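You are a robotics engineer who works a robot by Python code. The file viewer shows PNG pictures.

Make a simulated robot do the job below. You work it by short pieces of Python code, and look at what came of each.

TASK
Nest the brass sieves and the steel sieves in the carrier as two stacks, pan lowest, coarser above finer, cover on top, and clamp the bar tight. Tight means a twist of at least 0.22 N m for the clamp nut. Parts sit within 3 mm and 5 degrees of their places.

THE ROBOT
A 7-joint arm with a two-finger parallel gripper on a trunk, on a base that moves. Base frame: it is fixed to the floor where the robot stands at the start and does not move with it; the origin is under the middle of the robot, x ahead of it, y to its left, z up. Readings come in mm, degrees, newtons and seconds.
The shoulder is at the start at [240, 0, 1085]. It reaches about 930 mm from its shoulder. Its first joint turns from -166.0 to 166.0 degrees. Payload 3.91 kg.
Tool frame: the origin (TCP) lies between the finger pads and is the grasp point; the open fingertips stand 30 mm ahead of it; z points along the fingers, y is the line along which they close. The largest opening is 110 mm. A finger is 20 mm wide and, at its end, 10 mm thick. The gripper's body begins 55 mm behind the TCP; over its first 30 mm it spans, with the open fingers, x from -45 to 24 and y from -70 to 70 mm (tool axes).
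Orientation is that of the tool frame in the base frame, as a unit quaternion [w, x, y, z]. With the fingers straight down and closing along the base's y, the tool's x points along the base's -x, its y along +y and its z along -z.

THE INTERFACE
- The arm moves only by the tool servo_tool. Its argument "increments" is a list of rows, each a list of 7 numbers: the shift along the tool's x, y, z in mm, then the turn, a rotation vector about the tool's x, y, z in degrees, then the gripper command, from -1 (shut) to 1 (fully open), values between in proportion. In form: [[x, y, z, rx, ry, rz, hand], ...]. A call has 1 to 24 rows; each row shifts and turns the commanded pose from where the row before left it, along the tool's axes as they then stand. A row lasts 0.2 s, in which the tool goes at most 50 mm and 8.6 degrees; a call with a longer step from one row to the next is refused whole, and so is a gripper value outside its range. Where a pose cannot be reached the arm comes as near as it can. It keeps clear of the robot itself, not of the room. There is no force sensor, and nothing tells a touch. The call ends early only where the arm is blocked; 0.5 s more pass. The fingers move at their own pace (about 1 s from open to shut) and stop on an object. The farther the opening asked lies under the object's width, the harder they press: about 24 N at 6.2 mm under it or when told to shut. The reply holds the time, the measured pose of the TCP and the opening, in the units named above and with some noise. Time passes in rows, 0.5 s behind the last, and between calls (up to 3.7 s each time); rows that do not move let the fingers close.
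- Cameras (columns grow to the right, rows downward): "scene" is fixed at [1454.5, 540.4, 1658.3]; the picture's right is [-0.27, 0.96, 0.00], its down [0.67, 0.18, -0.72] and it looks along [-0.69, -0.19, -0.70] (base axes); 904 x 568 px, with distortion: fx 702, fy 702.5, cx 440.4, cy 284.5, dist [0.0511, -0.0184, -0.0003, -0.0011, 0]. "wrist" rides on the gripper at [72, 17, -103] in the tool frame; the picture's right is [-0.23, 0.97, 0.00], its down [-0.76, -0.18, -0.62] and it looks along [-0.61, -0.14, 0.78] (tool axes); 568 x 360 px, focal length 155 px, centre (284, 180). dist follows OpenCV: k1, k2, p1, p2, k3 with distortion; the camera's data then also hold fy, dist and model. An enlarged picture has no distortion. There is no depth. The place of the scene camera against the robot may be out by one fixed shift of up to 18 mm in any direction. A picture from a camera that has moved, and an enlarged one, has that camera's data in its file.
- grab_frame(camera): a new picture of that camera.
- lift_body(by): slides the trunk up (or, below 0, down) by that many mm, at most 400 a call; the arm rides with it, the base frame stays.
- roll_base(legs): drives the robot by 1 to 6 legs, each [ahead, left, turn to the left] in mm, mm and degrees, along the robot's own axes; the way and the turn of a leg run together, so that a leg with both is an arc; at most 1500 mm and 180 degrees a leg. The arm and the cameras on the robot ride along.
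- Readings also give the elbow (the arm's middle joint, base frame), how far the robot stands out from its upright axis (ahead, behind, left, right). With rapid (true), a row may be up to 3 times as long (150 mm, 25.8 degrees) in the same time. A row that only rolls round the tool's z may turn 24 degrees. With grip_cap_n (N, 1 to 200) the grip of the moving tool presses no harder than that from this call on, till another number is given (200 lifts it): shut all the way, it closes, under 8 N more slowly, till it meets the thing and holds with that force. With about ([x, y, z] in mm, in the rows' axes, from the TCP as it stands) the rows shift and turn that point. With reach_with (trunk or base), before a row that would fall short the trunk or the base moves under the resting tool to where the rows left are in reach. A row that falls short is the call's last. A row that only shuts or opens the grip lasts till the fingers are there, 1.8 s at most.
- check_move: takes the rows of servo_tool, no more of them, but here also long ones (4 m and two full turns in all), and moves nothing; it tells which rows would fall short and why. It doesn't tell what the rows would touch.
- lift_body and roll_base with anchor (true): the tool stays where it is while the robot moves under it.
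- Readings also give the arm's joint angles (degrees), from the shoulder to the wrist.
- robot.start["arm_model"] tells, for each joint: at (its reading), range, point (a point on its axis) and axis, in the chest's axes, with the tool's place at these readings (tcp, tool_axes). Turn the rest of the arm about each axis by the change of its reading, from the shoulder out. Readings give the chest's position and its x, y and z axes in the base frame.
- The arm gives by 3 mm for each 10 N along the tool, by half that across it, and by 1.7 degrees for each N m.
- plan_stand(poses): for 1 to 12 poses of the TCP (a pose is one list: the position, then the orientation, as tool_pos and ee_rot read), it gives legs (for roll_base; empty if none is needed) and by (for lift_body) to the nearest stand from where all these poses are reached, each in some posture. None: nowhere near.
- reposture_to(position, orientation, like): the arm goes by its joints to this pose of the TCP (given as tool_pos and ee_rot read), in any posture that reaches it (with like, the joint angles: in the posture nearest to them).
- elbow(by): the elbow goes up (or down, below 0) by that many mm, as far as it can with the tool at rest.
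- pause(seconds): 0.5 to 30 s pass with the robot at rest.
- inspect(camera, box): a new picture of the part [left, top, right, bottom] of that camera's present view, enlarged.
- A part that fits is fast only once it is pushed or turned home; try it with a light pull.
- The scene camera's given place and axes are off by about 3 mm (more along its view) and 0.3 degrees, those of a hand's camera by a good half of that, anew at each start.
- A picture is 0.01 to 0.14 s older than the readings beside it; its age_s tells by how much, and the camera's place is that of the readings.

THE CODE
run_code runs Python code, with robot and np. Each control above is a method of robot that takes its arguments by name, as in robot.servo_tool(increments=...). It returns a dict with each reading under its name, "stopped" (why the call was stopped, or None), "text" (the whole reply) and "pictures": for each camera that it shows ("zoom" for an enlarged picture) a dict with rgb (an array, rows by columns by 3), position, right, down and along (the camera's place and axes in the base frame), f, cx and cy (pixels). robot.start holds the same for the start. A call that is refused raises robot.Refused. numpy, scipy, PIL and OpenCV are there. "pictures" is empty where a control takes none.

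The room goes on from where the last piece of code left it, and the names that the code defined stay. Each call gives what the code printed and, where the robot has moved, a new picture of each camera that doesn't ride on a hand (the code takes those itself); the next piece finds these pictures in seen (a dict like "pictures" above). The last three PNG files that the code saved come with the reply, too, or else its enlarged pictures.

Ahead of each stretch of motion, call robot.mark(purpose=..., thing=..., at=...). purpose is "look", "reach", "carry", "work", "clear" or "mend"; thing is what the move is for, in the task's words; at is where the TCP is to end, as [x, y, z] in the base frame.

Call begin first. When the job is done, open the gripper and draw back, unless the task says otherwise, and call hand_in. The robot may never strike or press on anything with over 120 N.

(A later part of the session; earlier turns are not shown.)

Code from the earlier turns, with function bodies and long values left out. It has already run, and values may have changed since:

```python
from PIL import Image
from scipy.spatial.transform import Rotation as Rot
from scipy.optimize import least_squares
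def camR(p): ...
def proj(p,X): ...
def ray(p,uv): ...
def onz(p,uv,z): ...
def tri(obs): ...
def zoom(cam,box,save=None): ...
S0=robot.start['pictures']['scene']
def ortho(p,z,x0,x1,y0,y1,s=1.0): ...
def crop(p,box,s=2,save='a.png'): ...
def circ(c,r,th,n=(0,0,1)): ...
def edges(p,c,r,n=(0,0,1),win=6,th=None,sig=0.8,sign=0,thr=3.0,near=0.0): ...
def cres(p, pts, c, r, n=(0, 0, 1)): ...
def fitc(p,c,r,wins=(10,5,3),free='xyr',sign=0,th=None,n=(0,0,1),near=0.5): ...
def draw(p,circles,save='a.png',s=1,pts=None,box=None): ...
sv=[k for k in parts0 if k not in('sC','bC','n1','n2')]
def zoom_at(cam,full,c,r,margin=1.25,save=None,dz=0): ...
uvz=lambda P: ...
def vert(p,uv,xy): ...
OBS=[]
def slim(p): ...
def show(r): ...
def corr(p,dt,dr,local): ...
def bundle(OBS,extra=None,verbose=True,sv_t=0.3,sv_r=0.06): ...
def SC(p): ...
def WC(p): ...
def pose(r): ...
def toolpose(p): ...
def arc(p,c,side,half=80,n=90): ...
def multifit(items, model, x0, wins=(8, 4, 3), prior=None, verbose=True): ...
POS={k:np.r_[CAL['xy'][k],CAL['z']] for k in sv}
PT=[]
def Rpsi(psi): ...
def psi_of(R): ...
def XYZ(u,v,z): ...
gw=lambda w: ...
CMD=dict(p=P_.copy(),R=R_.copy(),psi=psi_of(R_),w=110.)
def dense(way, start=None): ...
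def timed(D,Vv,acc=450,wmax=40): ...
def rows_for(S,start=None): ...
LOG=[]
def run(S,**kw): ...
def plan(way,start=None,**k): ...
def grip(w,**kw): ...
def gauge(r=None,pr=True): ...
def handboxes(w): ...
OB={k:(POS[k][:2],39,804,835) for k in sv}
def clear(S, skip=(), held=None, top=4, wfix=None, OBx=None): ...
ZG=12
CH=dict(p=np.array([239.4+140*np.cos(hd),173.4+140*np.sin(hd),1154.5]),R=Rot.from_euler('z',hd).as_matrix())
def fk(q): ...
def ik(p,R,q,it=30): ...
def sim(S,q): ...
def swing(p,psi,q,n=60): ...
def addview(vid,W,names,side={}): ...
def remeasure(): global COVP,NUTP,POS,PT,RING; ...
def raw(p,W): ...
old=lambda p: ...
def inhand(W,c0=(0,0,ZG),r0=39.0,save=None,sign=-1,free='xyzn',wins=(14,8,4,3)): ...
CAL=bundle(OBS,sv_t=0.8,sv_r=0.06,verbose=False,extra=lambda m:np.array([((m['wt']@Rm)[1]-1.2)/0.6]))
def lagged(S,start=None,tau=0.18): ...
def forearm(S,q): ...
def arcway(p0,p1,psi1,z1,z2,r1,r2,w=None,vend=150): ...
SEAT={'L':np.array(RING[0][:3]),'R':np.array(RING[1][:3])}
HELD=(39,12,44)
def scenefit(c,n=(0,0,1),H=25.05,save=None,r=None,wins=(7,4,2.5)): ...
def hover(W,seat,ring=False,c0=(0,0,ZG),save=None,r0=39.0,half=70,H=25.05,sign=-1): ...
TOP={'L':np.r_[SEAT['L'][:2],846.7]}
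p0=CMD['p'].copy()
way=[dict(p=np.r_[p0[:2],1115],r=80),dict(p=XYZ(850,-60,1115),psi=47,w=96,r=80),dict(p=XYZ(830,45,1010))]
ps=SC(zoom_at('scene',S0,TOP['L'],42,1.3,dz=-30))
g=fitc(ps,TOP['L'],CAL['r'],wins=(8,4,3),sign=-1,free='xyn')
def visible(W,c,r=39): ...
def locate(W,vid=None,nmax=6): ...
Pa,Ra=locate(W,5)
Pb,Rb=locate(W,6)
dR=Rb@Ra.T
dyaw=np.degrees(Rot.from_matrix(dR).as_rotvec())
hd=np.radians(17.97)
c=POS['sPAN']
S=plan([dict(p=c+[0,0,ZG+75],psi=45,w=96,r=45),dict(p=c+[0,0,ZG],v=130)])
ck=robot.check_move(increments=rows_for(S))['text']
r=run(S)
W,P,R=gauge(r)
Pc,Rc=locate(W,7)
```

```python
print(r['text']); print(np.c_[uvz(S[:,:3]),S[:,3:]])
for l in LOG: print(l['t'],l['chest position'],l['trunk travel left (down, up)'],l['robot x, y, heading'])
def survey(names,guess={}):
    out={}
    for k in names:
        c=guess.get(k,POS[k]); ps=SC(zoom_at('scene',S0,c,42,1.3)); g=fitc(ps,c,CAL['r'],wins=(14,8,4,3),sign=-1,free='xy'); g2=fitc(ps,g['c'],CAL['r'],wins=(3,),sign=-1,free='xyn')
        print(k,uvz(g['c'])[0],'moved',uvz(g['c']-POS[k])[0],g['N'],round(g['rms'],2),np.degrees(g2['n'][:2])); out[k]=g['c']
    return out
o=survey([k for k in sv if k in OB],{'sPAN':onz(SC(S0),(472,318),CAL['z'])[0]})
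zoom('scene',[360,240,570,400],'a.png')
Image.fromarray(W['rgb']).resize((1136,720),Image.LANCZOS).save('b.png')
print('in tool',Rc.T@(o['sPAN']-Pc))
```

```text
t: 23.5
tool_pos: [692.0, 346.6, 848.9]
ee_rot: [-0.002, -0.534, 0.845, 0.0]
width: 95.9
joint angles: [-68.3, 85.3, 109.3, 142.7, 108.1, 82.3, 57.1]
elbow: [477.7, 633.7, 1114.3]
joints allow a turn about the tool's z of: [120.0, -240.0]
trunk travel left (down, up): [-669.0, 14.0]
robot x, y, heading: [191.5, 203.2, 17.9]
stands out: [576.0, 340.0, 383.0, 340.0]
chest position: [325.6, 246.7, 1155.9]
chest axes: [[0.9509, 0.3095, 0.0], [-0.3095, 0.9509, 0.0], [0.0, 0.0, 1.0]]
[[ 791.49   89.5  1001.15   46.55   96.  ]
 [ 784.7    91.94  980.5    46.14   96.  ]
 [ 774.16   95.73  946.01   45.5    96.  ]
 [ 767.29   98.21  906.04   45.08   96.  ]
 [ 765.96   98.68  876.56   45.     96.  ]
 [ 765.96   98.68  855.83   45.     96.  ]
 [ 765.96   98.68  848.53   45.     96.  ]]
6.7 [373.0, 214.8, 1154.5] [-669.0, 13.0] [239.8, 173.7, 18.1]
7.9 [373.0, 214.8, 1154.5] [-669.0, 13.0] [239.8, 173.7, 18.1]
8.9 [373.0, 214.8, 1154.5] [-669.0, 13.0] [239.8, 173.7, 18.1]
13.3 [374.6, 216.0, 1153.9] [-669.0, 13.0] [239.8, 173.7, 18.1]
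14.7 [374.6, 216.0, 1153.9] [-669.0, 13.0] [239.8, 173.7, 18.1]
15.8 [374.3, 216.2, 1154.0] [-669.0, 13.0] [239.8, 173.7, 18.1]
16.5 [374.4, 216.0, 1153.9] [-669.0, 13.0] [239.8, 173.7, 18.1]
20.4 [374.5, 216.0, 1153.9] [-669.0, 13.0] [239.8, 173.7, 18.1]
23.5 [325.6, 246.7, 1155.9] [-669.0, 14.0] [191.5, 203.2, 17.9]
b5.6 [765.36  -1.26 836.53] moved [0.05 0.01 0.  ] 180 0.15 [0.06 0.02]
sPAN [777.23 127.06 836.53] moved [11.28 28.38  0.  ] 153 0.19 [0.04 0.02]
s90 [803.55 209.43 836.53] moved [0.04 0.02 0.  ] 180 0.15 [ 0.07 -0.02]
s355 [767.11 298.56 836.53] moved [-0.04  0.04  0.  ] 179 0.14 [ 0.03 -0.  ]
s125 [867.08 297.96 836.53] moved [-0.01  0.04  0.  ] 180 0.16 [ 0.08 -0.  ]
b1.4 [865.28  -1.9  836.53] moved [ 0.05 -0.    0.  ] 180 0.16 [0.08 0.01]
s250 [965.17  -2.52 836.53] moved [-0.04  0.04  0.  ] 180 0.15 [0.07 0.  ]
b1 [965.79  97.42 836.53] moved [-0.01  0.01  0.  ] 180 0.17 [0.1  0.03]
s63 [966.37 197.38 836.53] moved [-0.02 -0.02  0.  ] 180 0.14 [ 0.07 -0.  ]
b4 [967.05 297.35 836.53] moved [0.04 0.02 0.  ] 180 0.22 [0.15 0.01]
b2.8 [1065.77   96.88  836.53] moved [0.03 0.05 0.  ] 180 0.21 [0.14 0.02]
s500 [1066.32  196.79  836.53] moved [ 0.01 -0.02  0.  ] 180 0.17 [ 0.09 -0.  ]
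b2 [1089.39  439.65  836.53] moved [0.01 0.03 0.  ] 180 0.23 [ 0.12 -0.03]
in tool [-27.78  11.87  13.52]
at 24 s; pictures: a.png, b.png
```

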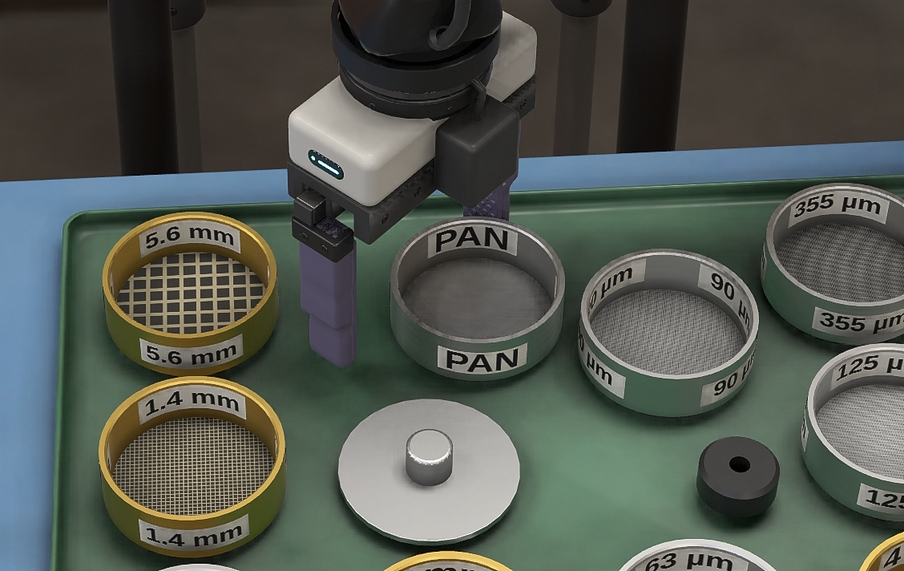

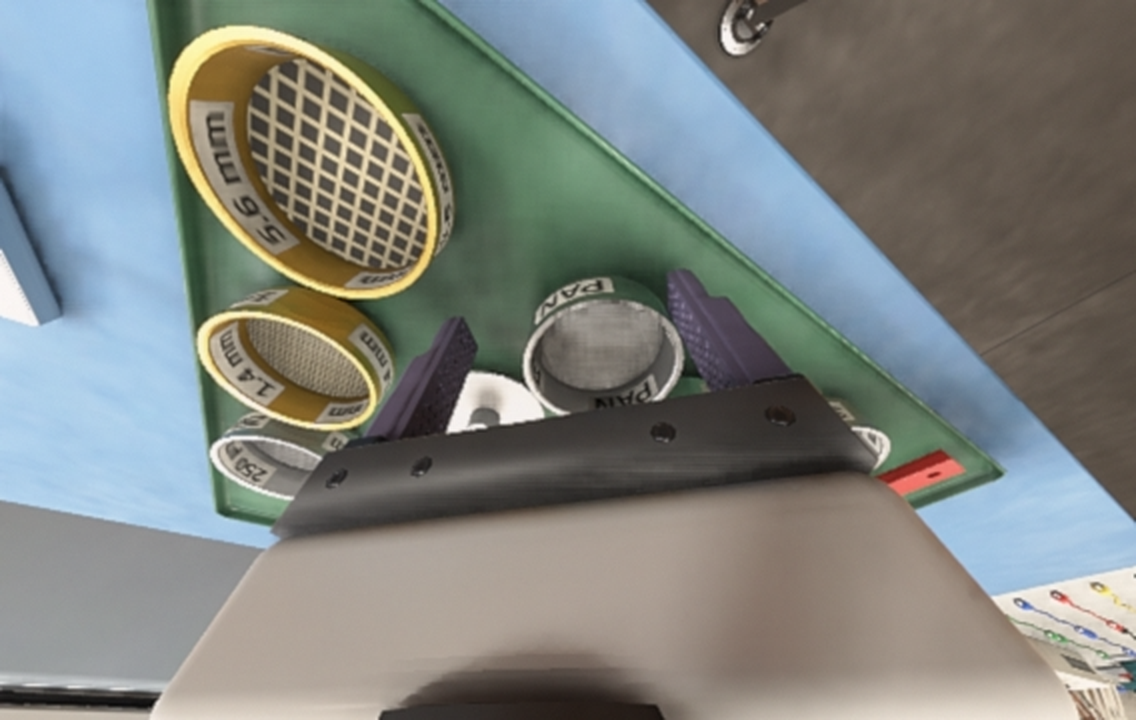

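```python
OBS=[ob for ob in OBS if ob[0]!=7]
POS0=dict(POS); POS['sPAN']=o['sPAN']; OB['sPAN']=(POS['sPAN'][:2],39,804,836.5)
d=o['sPAN']-Pc; d[2]=0
p1=CMD['p']+d
S=plan([dict(p=CMD['p']+Rc@np.array([-5,11.9,0.]),v=60,r=8),dict(p=p1,v=60)]); clear(lagged(S),top=6)
robot.mark(purpose='mend',thing='steel pan',at=[float(x) for x in p1])
r=run(S); W,P,R=gauge(r); f,h=inhand(W,save='a.png')
if np.hypot(h[0],h[1])<4 and f['N']>100:
    r=grip(68); W,P,R=gauge(r); f,h=inhand(W,save='a.png')
```

```text
clear [(('sPAN', 'tip+'), 1.4, [766.0, 99.0, 849.0]), (('sC', 'tip-'), 5.5, [777.0, 127.0, 849.0]), (('sPAN', 'tip-'), 9.1, [777.0, 127.0, 849.0]), (('sPAN', 'f+'), 12.1, [766.0, 99.0, 849.0]), (('sPAN', 'f-'), 15.1, [777.0, 127.0, 849.0]), (('b5.6', 'tip-'), 23.6, [766.0, 99.0, 849.0])]
tcp uvz [777.79 128.61 848.96] err [0.13 2.01 0.43] rot err [-0.03  0.14  0.21]
 w 95.9 J [-72.7, 87.0, 109.5, 140.9, 106.9, 80.2, 63.4] elbow [ 633.84  449.36 1126.4 ] read-gauge [ 0.73 -0.86 -0.36] t 24.7
in hand [ 0.42 -0.21 12.44] world [691.55 377.98 836.52] tilt [-0.05 -0.01] 173 0.16
tcp uvz [777.02 126.94 849.05] err [-0.05  0.18  0.51] rot err [-0.15  0.14 -0.31]
 w 77.6 J [-72.5, 87.1, 109.5, 140.9, 106.9, 80.2, 63.7] elbow [ 635.77  451.54 1124.4 ] read-gauge [ 2.2   0.98 -0.85] t 25.7
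in hand [ 0.43 -0.72 12.32] world [691.83 375.88 836.73] tilt [-0.05  0.06] 163 0.19
at 26 s; pictures: scene, a.png
```

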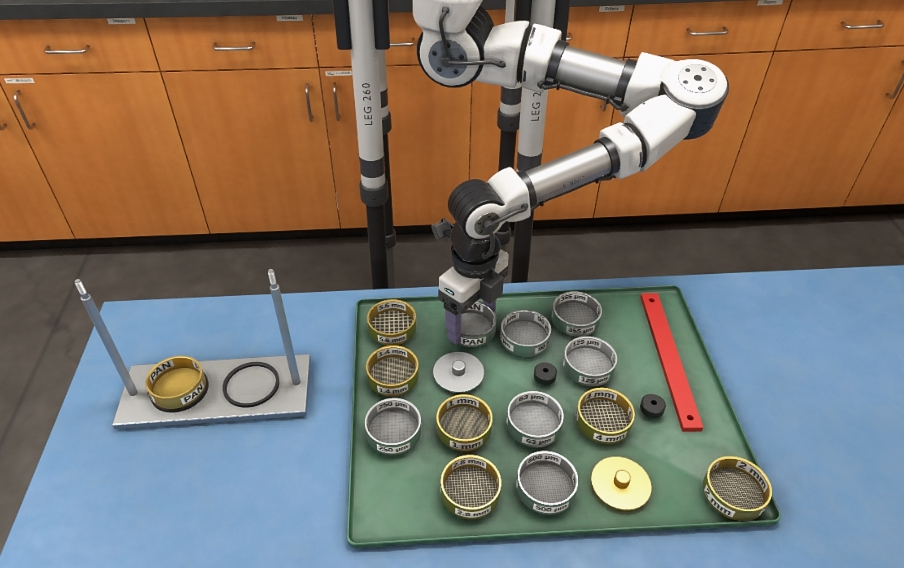

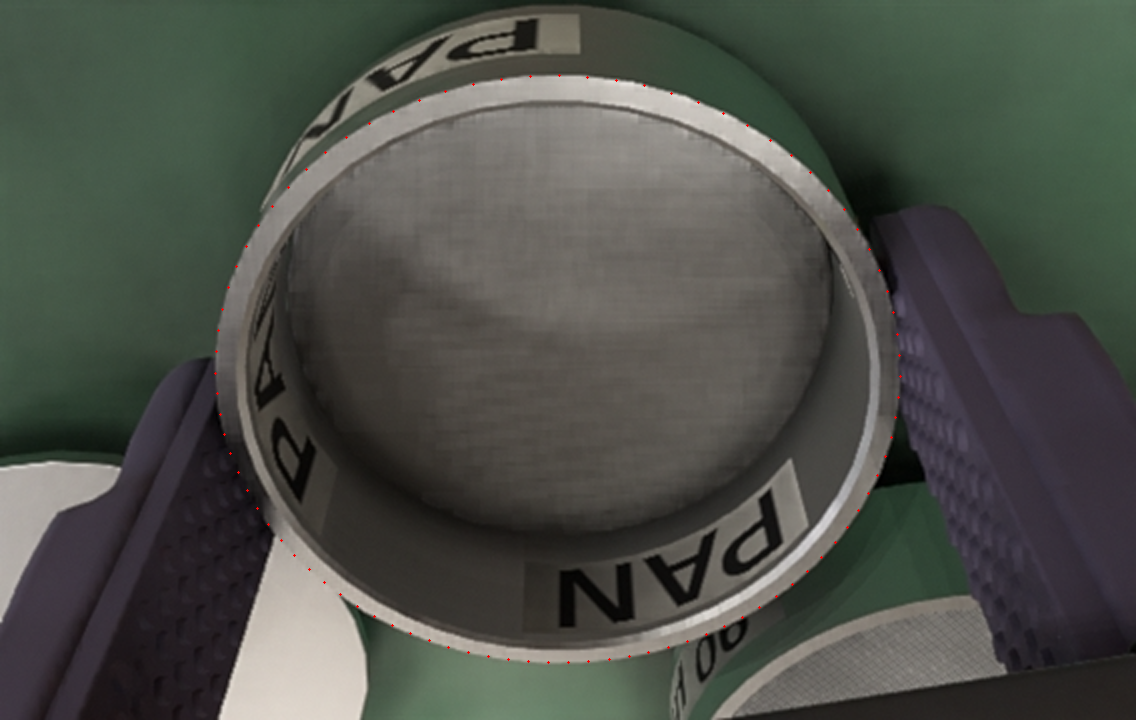

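```python
del OB['sPAN']
tgt=SEAT['R']+[0,0,25.5+12.4+60]
p0=CMD['p'].copy()
way=[dict(p=p0+[0,0,40],v=100),dict(p=XYZ(800,110,1115),r=140),dict(p=np.r_[tgt[:2],1125],psi=53,r=50),dict(p=tgt,v=130)]
way[0]['r']=15
S=plan(way); print(len(S)); cl=clear(lagged(S),held=HELD,top=6); fa,q=forearm(S,np.array(r['joint angles']))
ck=robot.check_move(increments=rows_for(S[1::2] if len(S)>24 else S))['text']; print(ck)
for z in (919,859):
    print(z)
    oo=swing(np.r_[tgt[:2],z],53,q)
    for i in np.unique(np.linspace(len(oo)//2,len(oo)-1,5).astype(int)):
        print('   ',oo[i][0].round(),oo[i][1].round(),end=' '); forearm([np.r_[tgt[:2],859,53,68]],oo[i][0])
```

```text
22
clear [(('s90', 'held'), 8.8, [777.0, 127.0, 849.0]), (('post1', 'held'), 9.4, [869.0, -200.0, 1090.0]), (('sC', 'tip-'), 12.8, [777.0, 127.0, 849.0]), (('sC', 'held'), 15.0, [777.0, 127.0, 855.0]), (('post1', 'box'), 17.0, [872.0, -212.0, 989.0]), (('post1', 'wrist'), 17.6, [872.0, -212.0, 919.0])]
forearm (np.float64(53.7), 40, [872.0, -212.0, 919.0], 1213) end J [ -9. 101. 103. 102.  82.  75.  36.] e 0.0
every row is in reach
919
    [-10.  98. 101. 102.  85.  78.  35.] [ 847.  142. 1195.] forearm (np.float64(-3.1), 60, [872.0, -212.0, 859.0], 1164) end J [ -9.  93. 106. 100.  90.  74.  35.] e 0.0001
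    [ -9. 101. 103. 102.  82.  75.  36.] [ 845.  138. 1213.] forearm (np.float64(0.3), 60, [872.0, -212.0, 859.0], 1181) end J [ -8.  96. 109. 100.  87.  71.  35.] e 0.0001
    [ -6. 110. 112. 102.  73.  66.  38.] [ 833.  120. 1263.] forearm (np.float64(8.9), 40, [872.0, -212.0, 859.0], 1230) end J [ -4. 105. 117. 100.  79.  61.  36.] e 0.0001
    [ -4. 115. 118. 102.  68.  60.  40.] [ 822.  105. 1292.] forearm (np.float64(12.9), 40, [872.0, -212.0, 859.0], 1259) end J [ -1. 110. 123. 100.  73.  56.  38.] e 0.0001
    [  1. 122. 127. 102.  58.  53.  45.] [ 803.   79. 1328.] forearm (np.float64(18.4), 40, [872.0, -212.0, 859.0], 1294) end J [  5. 117. 132. 100.  63.  48.  42.] e 0.0001
859
    [ -9.  93. 106. 100.  90.  74.  35.] [ 850.  135. 1164.] forearm (np.float64(-3.1), 60, [872.0, -212.0, 859.0], 1164) end J [ -9.  93. 106. 100.  90.  74.  35.] e 0.0
    [ -7.  99. 111. 100.  84.  68.  35.] [ 848.  123. 1198.] forearm (np.float64(3.5), 60, [872.0, -212.0, 859.0], 1198) end J [ -7.  99. 111. 100.  84.  68.  35.] e 0.0
    [ -1. 110. 123. 100.  73.  56.  38.] [ 833.   90. 1259.] forearm (np.float64(13.0), 40, [872.0, -212.0, 859.0], 1259) end J [ -1. 110. 123. 100.  73.  56.  38.] e 0.0
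    [  5. 117. 132. 100.  63.  48.  42.] [ 817.   62. 1294.] forearm (np.float64(18.4), 40, [872.0, -212.0, 859.0], 1294) end J [  5. 117. 132. 100.  63.  48.  42.] e 0.0
    [ 13. 123. 145. 100.  49.  40.  50.] [ 791.   24. 1326.] forearm (np.float64(24.4), 40, [872.0, -212.0, 859.0], 1326) end J [ 13. 123. 145. 100.  49.  40.  50.] e 0.0
at 26 s; pictures: scene
```

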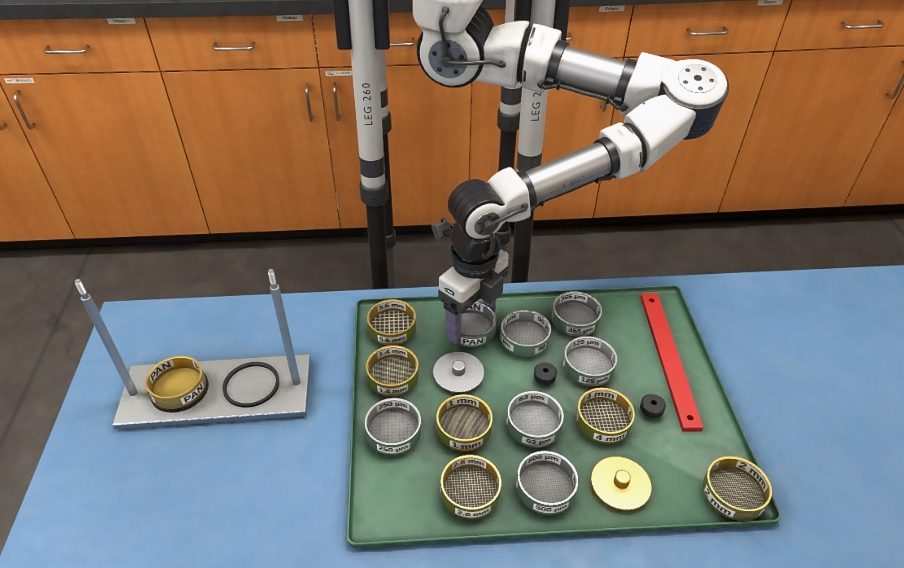

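```python
tgt=np.r_[SEAT['R'][:2],899]
way=[dict(p=p0+[0,0,40],v=100,r=15),dict(p=XYZ(800,110,1125),r=140),dict(p=np.r_[tgt[:2],1142],psi=53,r=45),dict(p=tgt,v=150)]
S=plan(way); print(len(S)); cl=clear(lagged(S),held=HELD,top=6); fa,q=forearm(S,np.array(r['joint angles']))
ck=robot.check_move(increments=rows_for(S[1::2] if len(S)>24 else S))['text']; print(ck); assert 'every row' in ck and fa>25
robot.mark(purpose='carry',thing='steel pan',at=[float(x) for x in np.r_[tgt[:2],859]])
r=run(S); W,P,R=gauge(r)
r=robot.elbow(by=115); print(r['text']); W,P,R=gauge(r)
hv=hover(W,SEAT['R'],ring=True,save=True,half=65)
zoom('scene',[150,170,400,420],'c.png')
```

```text
23
clear [(('s90', 'held'), 8.8, [777.0, 127.0, 849.0]), (('sC', 'tip-'), 12.8, [777.0, 127.0, 849.0]), (('sC', 'held'), 15.0, [777.0, 127.0, 855.0]), (('post1', 'held'), 15.2, [870.0, -206.0, 1090.0]), (('post1', 'box'), 17.0, [872.0, -212.0, 990.0]), (('post1', 'wrist'), 17.6, [872.0, -212.0, 913.0])]
forearm (np.float64(36.3), 40, [872.0, -212.0, 899.0], 1207) end J [ -9. 100. 106. 101.  83.  73.  35.] e 0.0
every row is in reach
tcp uvz [ 870.28 -212.16  898.37] err [-1.26 -0.8  -0.63] rot err [0.01 0.08 0.05]
 w 77.6 J [-9.6, 96.3, 102.7, 101.6, 86.1, 76.4, 34.8] elbow [ 850.14  139.98 1185.3 ] read-gauge [0.01 1.39 0.63] t 30.7
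t: 31.9
tool_pos: [892.4, 87.6, 898.9]
ee_rot: [-0.001, -0.59, 0.808, 0.0]
width: 77.6
joint angles: [0.3, 118.1, 125.1, 101.6, 63.4, 53.7, 41.6]
elbow: [740.5, 352.1, 1305.0]
trunk travel left (down, up): [-669.0, 14.0]
robot x, y, heading: [191.5, 203.2, 17.9]
stands out: [688.0, 340.0, 340.0, 399.0]
chest position: [326.1, 246.0, 1152.9]
chest axes: [[0.9509, 0.3094, 0.0002], [-0.3094, 0.9509, 0.0002], [-0.0001, -0.0003, 1.0]]
tcp uvz [ 870.07 -212.72  898.47] err [-1.27 -1.41 -0.53] rot err [-0.03  0.    0.  ]
 w 77.6 J [0.3, 118.1, 125.1, 101.6, 63.4, 53.7, 41.6] elbow [ 815.26   87.57 1305.  ] read-gauge [0.92 0.8  0.43] t 31.9
in hand [ 0.31 -0.76 12.51] world [892.11  86.27 885.97] tilt [-0.19 -0.11] 158 0.23
[890.8   87.16] [('t', 31, 36, 0.18), ('b', 70, 73, 0.25)]
offset wrist [-0.87  0.11] scene [-1.95 -1.05] gauge shift [ 0.23 -2.05] rim z 885.97
at 32 s; pictures: scene, b.png, a.png, c.png
```

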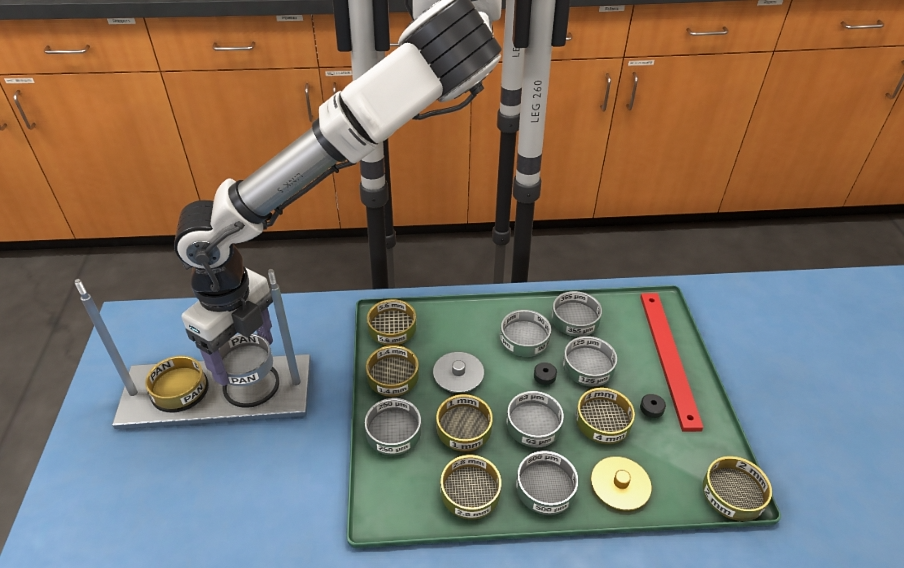

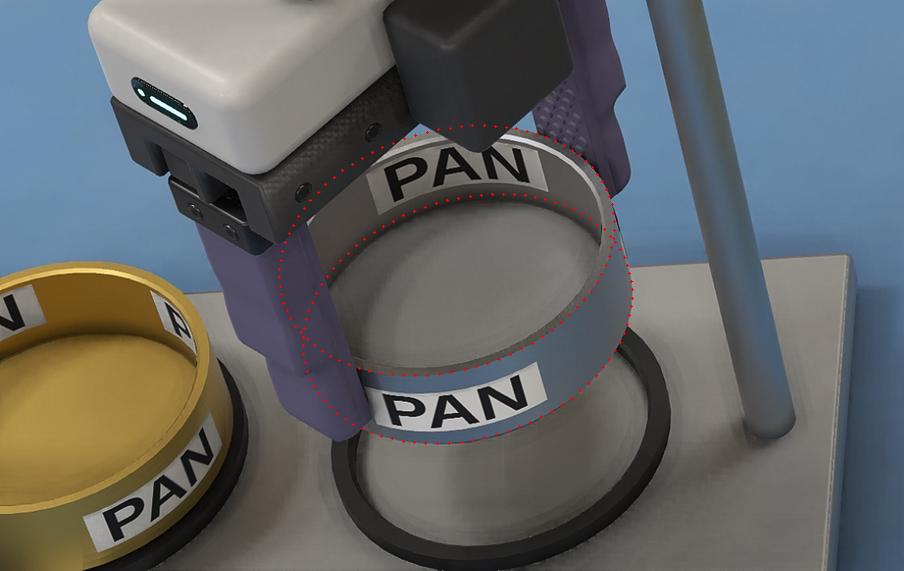

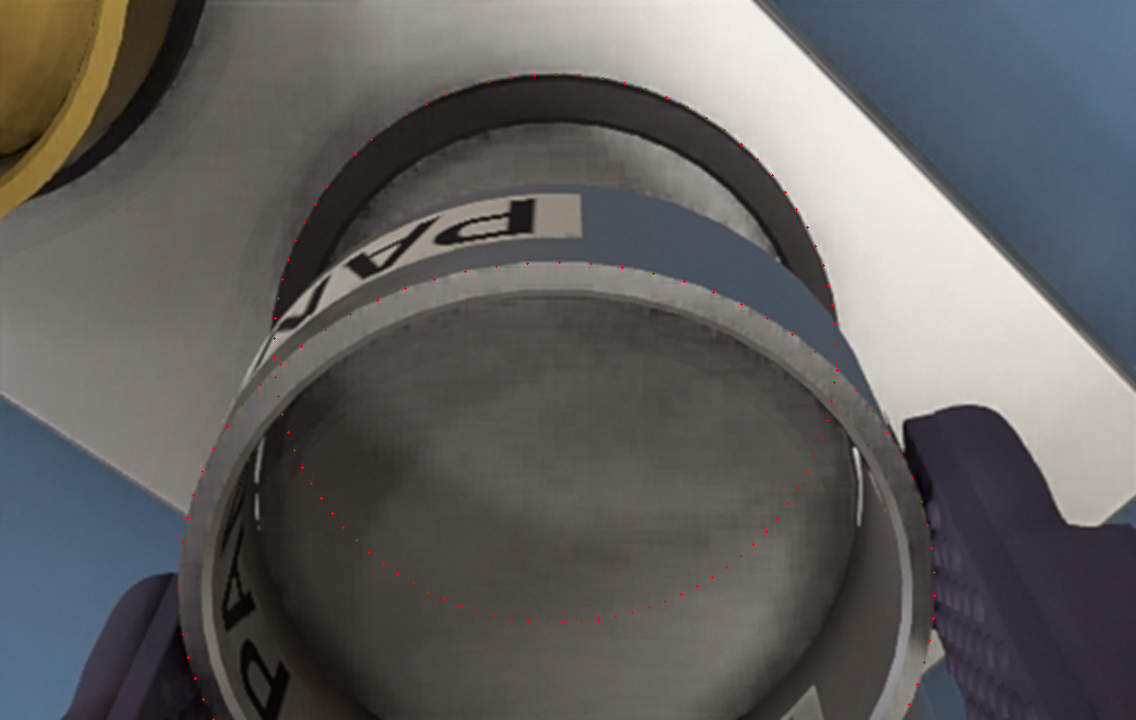

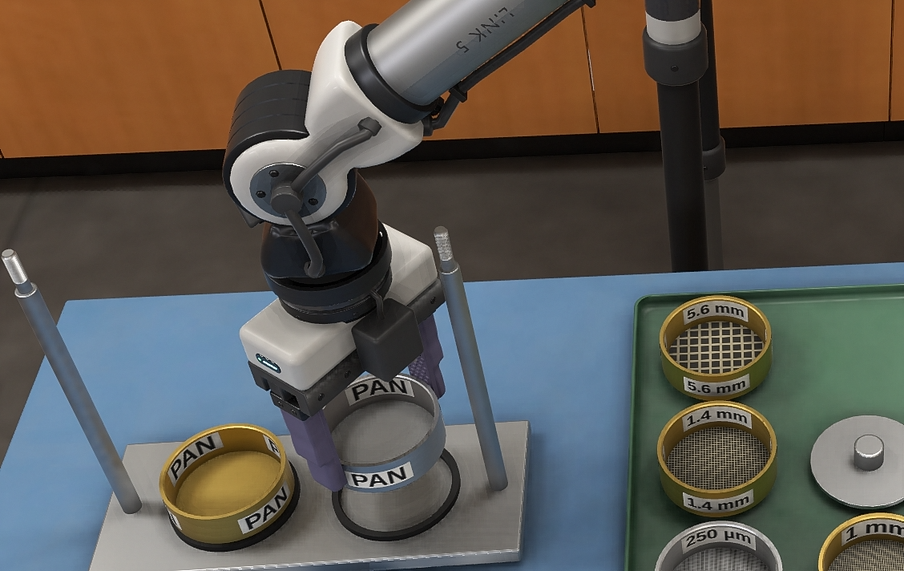

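```python
def fuse(hv,R):
    c=hv['c']; o=SC(S0)['position']; ks=(o[:2]-c[:2])/(o[2]-c[2]); kw=0.2*R[:2,0]
    a_=ks-kw; dlt=(hv['dw']-hv['ds'])@a_/(a_@a_); d1=hv['dw']+kw*dlt; d2=hv['ds']+ks*dlt
    print('fused offset',(d1+d2)/2,'dz',round(dlt,2),'mismatch',round(np.linalg.norm(d1-d2),2))
    return (d1+d2)/2,dlt,np.linalg.norm(d1-d2)
d,dz,mm=fuse(hv,R)
gap=hv['c'][2]+dz-(SEAT['R'][2]+26); print('gap',gap)
r=run(plan([dict(p=CMD['p']+np.r_[-d,-(gap-9)],v=70)])); W,P,R=gauge(r)
hv=hover(W,SEAT['R'],ring=True,save=True,half=55); d,dz,mm=fuse(hv,R)
forearm([np.r_[P[:2],859,53,68]],np.array(r['joint angles']))
_=zoom('scene',[170,200,340,350],'c.png')
```

```text
fused offset [-0.94 -0.19] dz 1.43 mismatch 0.06
gap 40.26900360461889
tcp uvz [ 874.05 -211.85  867.24] err [ 1.27  0.55 -0.49] rot err [0.02 0.14 0.09]
 w 77.6 J [-1.5, 110.6, 122.2, 100.3, 71.8, 56.4, 38.5] elbow [ 831.02   94.76 1262.2 ] read-gauge [-0.45  0.45 -0.04] t 33.1
in hand [ 0.32 -0.75 12.48] world [895.54  88.42 854.76] tilt [-0.1  -0.14] 136 0.25
[893.81  89.1 ] [('t', 28, 35, 0.35), ('b', 71, 72, 0.13)]
offset wrist [1.35 1.3 ] scene [1.06 0.89] gauge shift [ 1.44 -1.09] rim z 854.76
fused offset [1.35 1.18] dz 0.46 mismatch 0.09
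forearm (np.float64(12.9), 40, [874.0, -212.0, 859.0], 1258) end J [ -1. 110. 123. 100.  73.  56.  38.] e 0.0
at 33 s; pictures: scene, b.png, a.png, c.png
```

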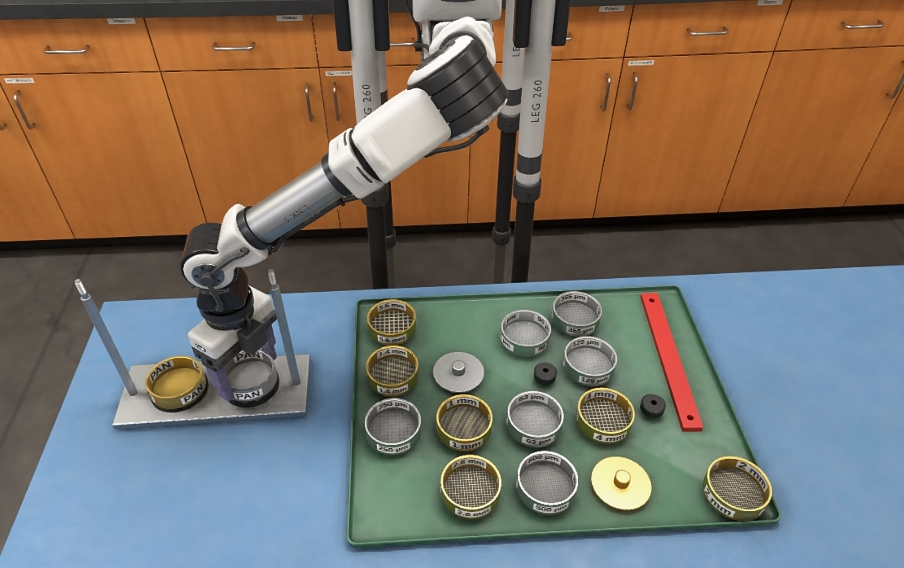

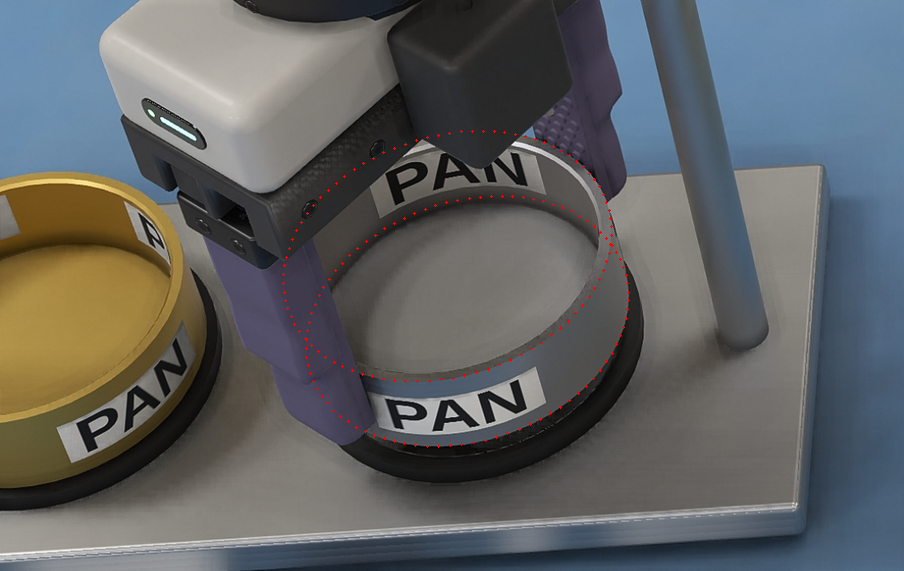

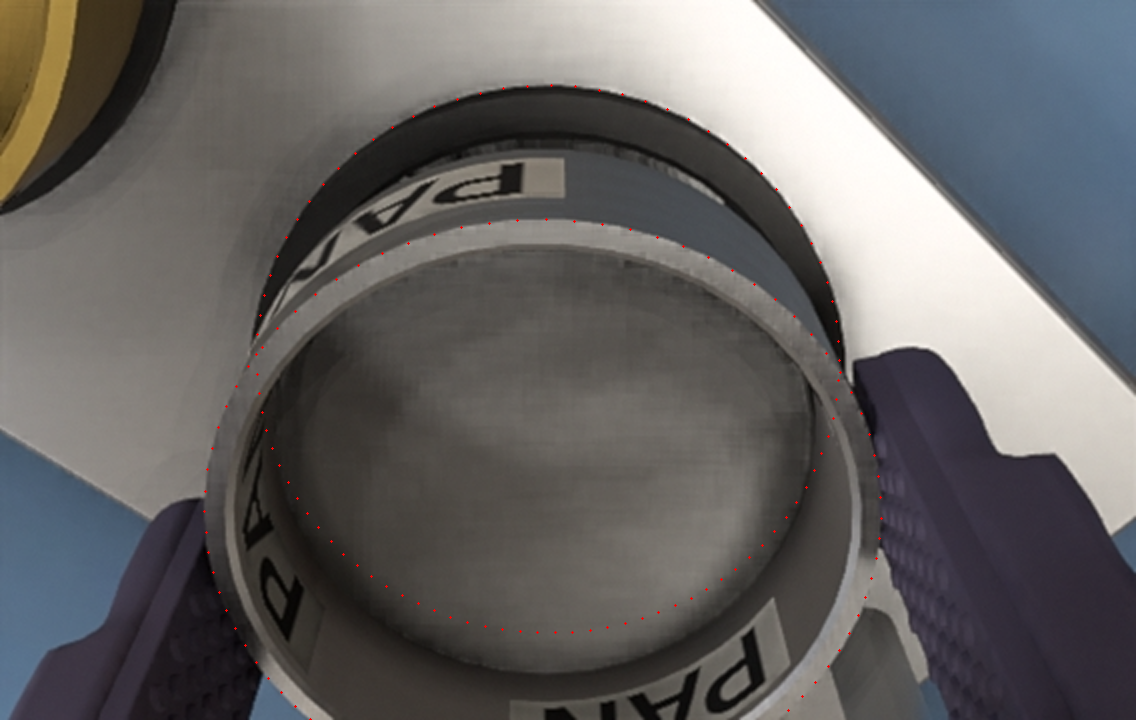

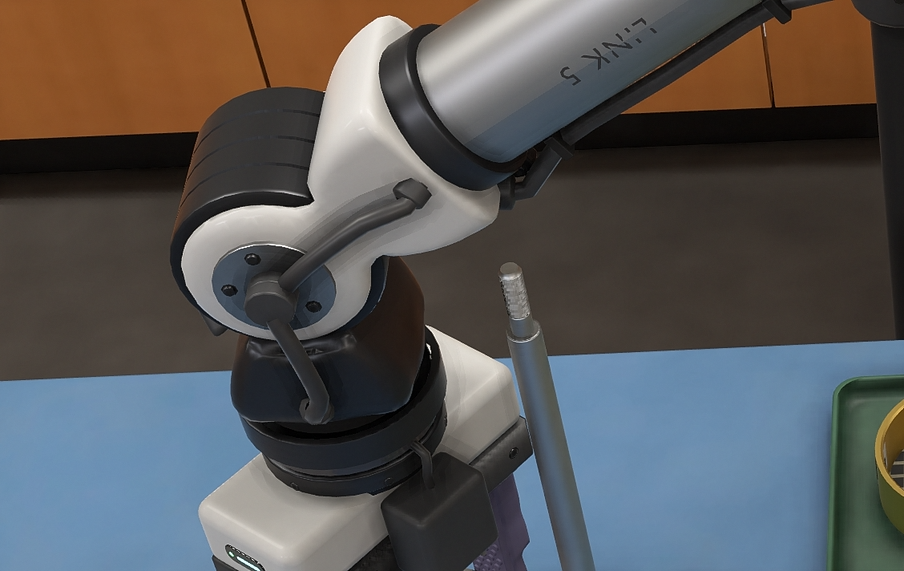

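```python
def seat_move(d,gap,press=1.5):
    p=CMD['p'].copy()
    S=np.array([np.r_[p+np.r_[-d*f_,-z_],CMD['psi'],CMD['w']] for f_,z_ in [(1,0.4),(1,max(gap-6.5,0.8)),(1,gap-3),(1,gap+press)]])
    return run(S)
gap=hv['c'][2]+dz-(SEAT['R'][2]+26)
r=seat_move(d,gap); W,P,R=gauge(r)
hv=hover(W,SEAT['R'],ring=True,save=True,half=45); d,dz,mm=fuse(hv,R); print('gap',hv['c'][2]+dz-(SEAT['R'][2]+26))
```

```text
tcp uvz [ 871.77 -213.1   862.54] err [ 0.87 -0.21  4.41] rot err [0.01 0.12 0.06]
 w 77.6 J [-2.5, 107.3, 119.8, 99.8, 75.5, 58.8, 37.1] elbow [ 836.75  101.44 1244.6 ] read-gauge [ 0.39  0.4  -0.44] t 34.2
in hand [ 0.32 -0.74 12.46] world [893.79  86.48 850.08] tilt [-0.1  -0.03] 141 0.21
[893.44  87.38] [('t', 28, 33, 0.37), ('b', 72, 72, 0.16)]
offset wrist [ 0.72 -0.69] scene [ 0.68 -0.83] gauge shift [ 0.32 -1.05] rim z 850.08
fused offset [ 0.74 -0.74] dz 0.12 mismatch 0.08
gap 3.072997229246198
at 34 s; pictures: scene, b.png, a.png
```

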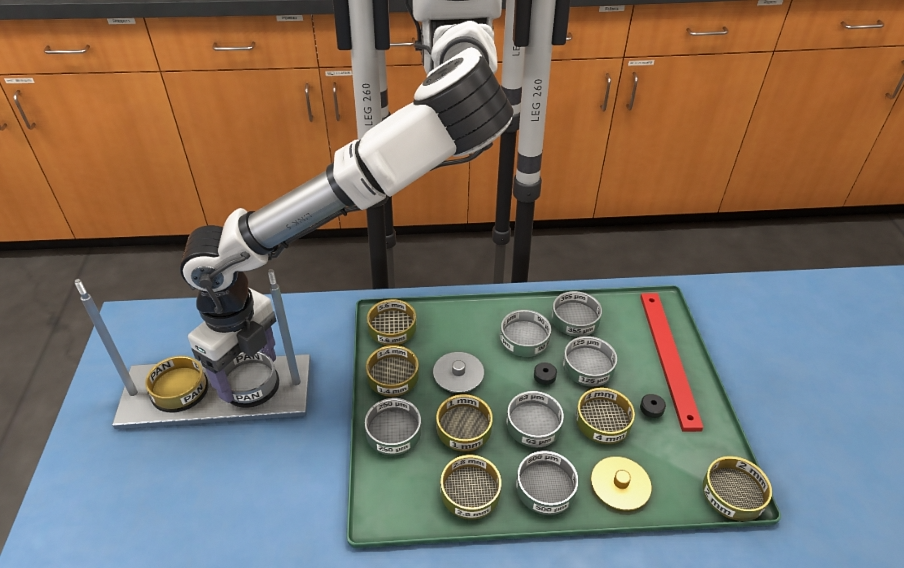

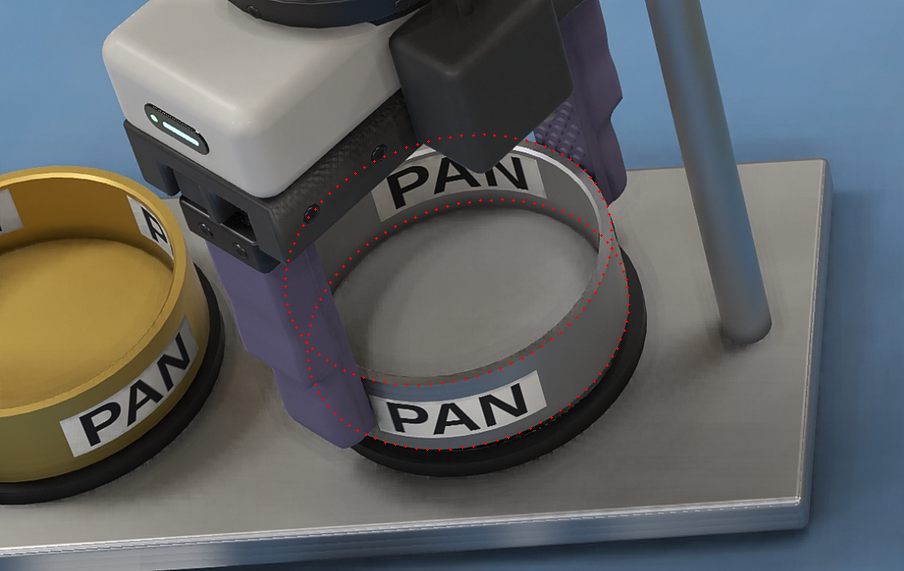

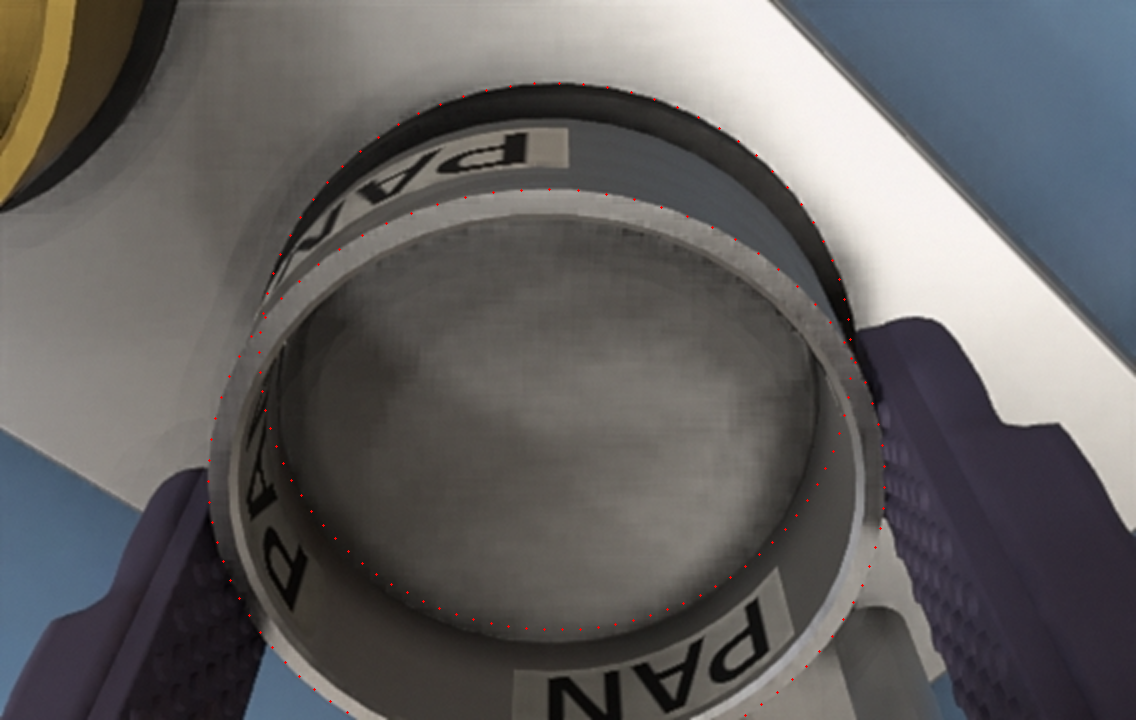

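```python
print(r['text'])
def fk_read(l):
    sav=dict(CH); CH.update(p=np.array(l['chest position']),R=np.array(l['chest axes']).T); out=fk(np.array(l['joint angles'])); CH.update(sav); return out
for l in LOG: print(l['t'],np.array(l['tool_pos']),np.array(l['tool_pos'])-fk_read(l)[0],l['chest position'][2],np.round(np.array(l['chest axes'])[2],4).tolist())
g1=zoom('scene',[200,215,330,310],'a.png')
print('post top predicted',proj(SC(g1),PT[1]))
Image.fromarray(W['rgb']).resize((1136,720),Image.LANCZOS).save('b.png')
g2=zoom('scene',[200,330,350,424],'c.png')
```

```text
t: 34.2
tool_pos: [893.6, 87.4, 862.1]
ee_rot: [-0.001, -0.59, 0.807, 0.001]
width: 77.6
joint angles: [-2.5, 107.3, 119.8, 99.8, 75.5, 58.8, 37.1]
elbow: [756.2, 372.3, 1244.6]
joints allow a turn about the tool's z of: [130.0, -220.0]
trunk travel left (down, up): [-669.0, 14.0]
robot x, y, heading: [191.5, 203.2, 17.9]
stands out: [690.0, 340.0, 340.0, 400.0]
chest position: [325.1, 247.1, 1155.8]
chest axes: [[0.9508, 0.3097, 0.0009], [-0.3097, 0.9508, -0.0008], [-0.0011, 0.0005, 1.0]]
6.7 [1003.2  349.8  891.1] [0.23 1.62 0.69] 1154.5 [0.0, 0.0, 1.0]
7.9 [1002.9  347.3  849. ] [0.79 1.59 1.02] 1154.5 [0.0, 0.0, 1.0]
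8.9 [1002.7  347.4  849. ] [0.59 1.69 1.02] 1154.5 [0.0, 0.0, 1.0]
13.3 [929.   -9.1 918. ] [-0.14 -0.32 -1.02] 1153.9 [0.0, 0.0, 1.0]
14.7 [928.1 -10.6 867. ] [-1.17 -0.4  -0.99] 1153.9 [0.0001, 0.0, 1.0]
15.8 [926.4 -10.5 858.5] [-2.14 -0.18 -0.21] 1154.0 [-0.0003, 0.0002, 1.0]
16.5 [928.3 -11.9 856.7] [ 0.09 -0.92  0.14] 1153.9 [-0.0001, 0.0, 1.0]
20.4 [ 767.8  314.9 1007.6] [-0.48 -1.33 -0.97] 1153.9 [0.0, 0.0, 1.0]
23.5 [692.  346.6 848.9] [ 1.35 -0.54 -1.49] 1155.9 [0.0, 0.0, 1.0]
24.7 [692.3 377.6 848.6] [ 0.59 -0.34 -0.35] 1155.9 [0.0, 0.0, 1.0]
25.7 [693.6 377.6 848.2] [ 1.54  0.03 -0.92] 1155.9 [0.0, 0.0, 1.0]
30.7 [891.5  88.8 899. ] [ 0.6  -0.23 -0.57] 1155.6 [0.0001, -0.0001, 1.0]
33.1 [894.5  89.4 867.2] [-0.15 -0.71  0.08] 1153.4 [0.0002, 0.0, 1.0]
34.2 [893.6  87.4 862.1] [-0.03 -0.84 -0.66] 1155.8 [-0.0011, 0.0005, 1.0]
post top predicted [[484.2  333.75]]
at 34 s; pictures: a.png, b.png, c.png
```

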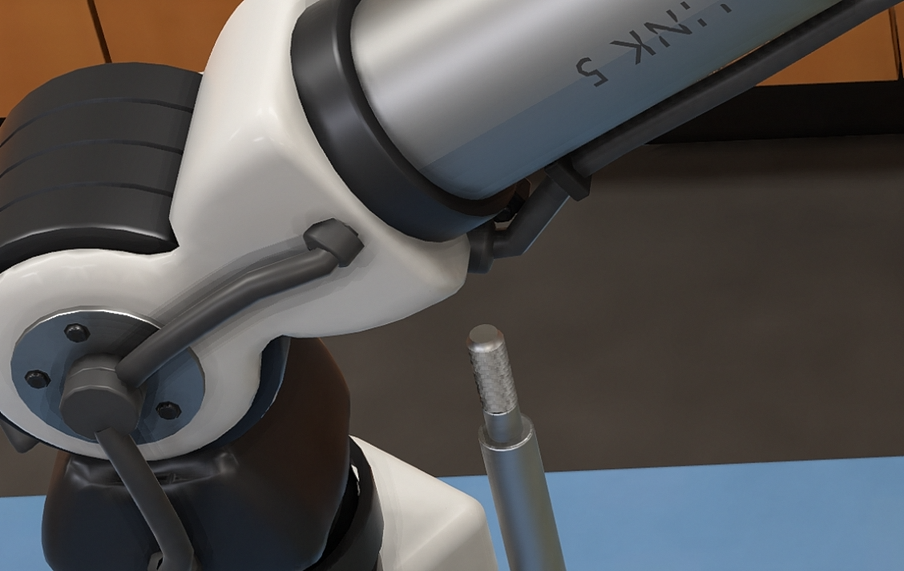

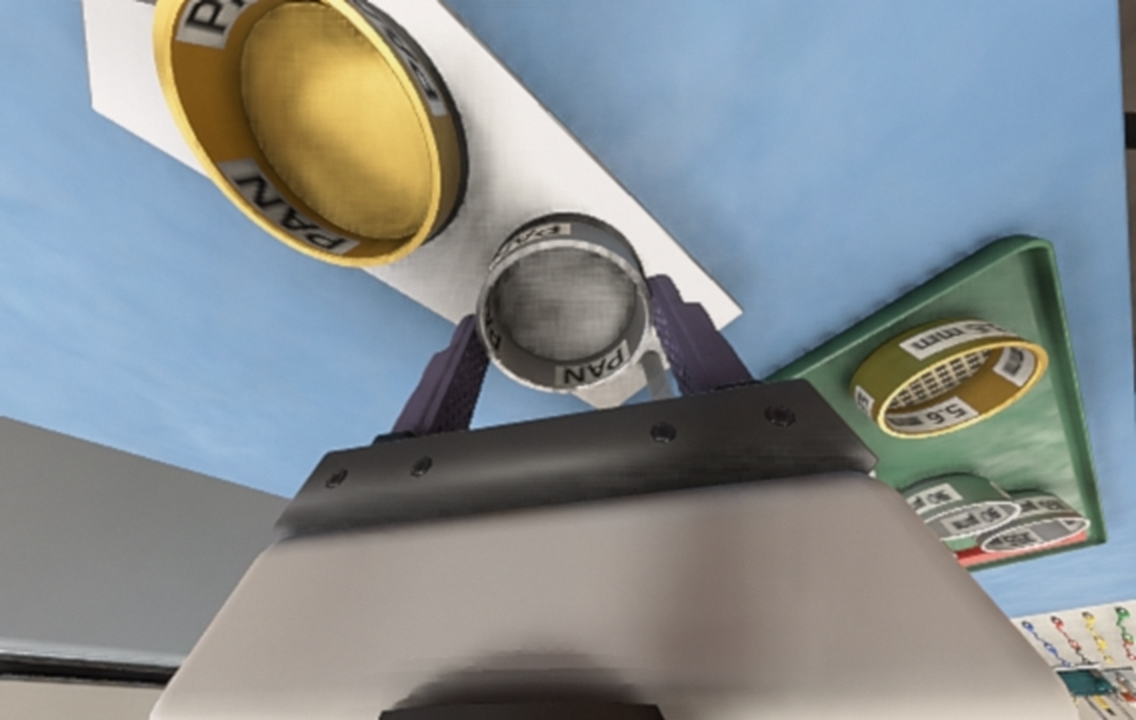

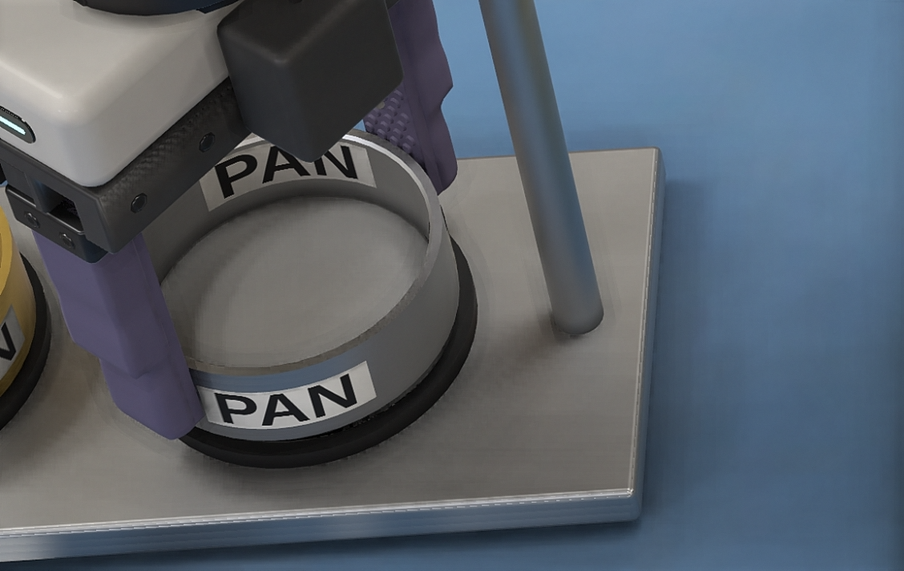

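```python
robot.mark(purpose='mend',thing='steel pan',at=[float(x) for x in np.r_[SEAT['R'][:2],859]])
r=robot.elbow(by=75); print(r['text']); W,P,R=gauge(r)
hv=hover(W,SEAT['R'],ring=True,save=True,half=45); d,dz,mm=fuse(hv,R); print('gap',hv['c'][2]+dz-(SEAT['R'][2]+26))
_=zoom('scene',[170,200,340,350],'c.png')
```

```text
t: 35.2
tool_pos: [893.8, 88.8, 857.6]
ee_rot: [-0.001, -0.589, 0.808, 0.004]
width: 77.6
joint angles: [10.6, 121.2, 141.0, 99.7, 53.2, 42.4, 47.5]
elbow: [742.8, 294.6, 1314.0]
trunk travel left (down, up): [-669.0, 14.0]
robot x, y, heading: [191.5, 203.1, 17.9]
stands out: [690.0, 340.0, 340.0, 400.0]
chest position: [326.9, 245.9, 1154.3]
chest axes: [[0.9509, 0.3094, 0.0003], [-0.3094, 0.9509, -0.0001], [-0.0003, 0.0, 1.0]]
tcp uvz [ 871.51 -213.09  858.81] err [ 0.63 -0.28  0.68] rot err [0.27 0.29 0.  ]
 w 77.6 J [10.6, 121.2, 141.0, 99.7, 53.2, 42.4, 47.5] elbow [ 798.42   32.54 1314.  ] read-gauge [ 0.84  1.86 -1.21] t 35.2
in hand [ 0.3  -0.72 12.37] world [893.49  86.49 846.44] tilt [ 0.03 -0.25] 141 0.21
[892.75  87.02] [('t', 24, 29, 0.29), ('b', 72, 72, 0.12)]
offset wrist [ 0.55 -0.57] scene [ 0.   -1.19] gauge shift [ 0.19 -1.15] rim z 846.44
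fused offset [ 0.52 -0.74] dz 0.78 mismatch 0.06
gap 0.08906463854555113
at 35 s; pictures: scene, b.png, a.png, c.png
```

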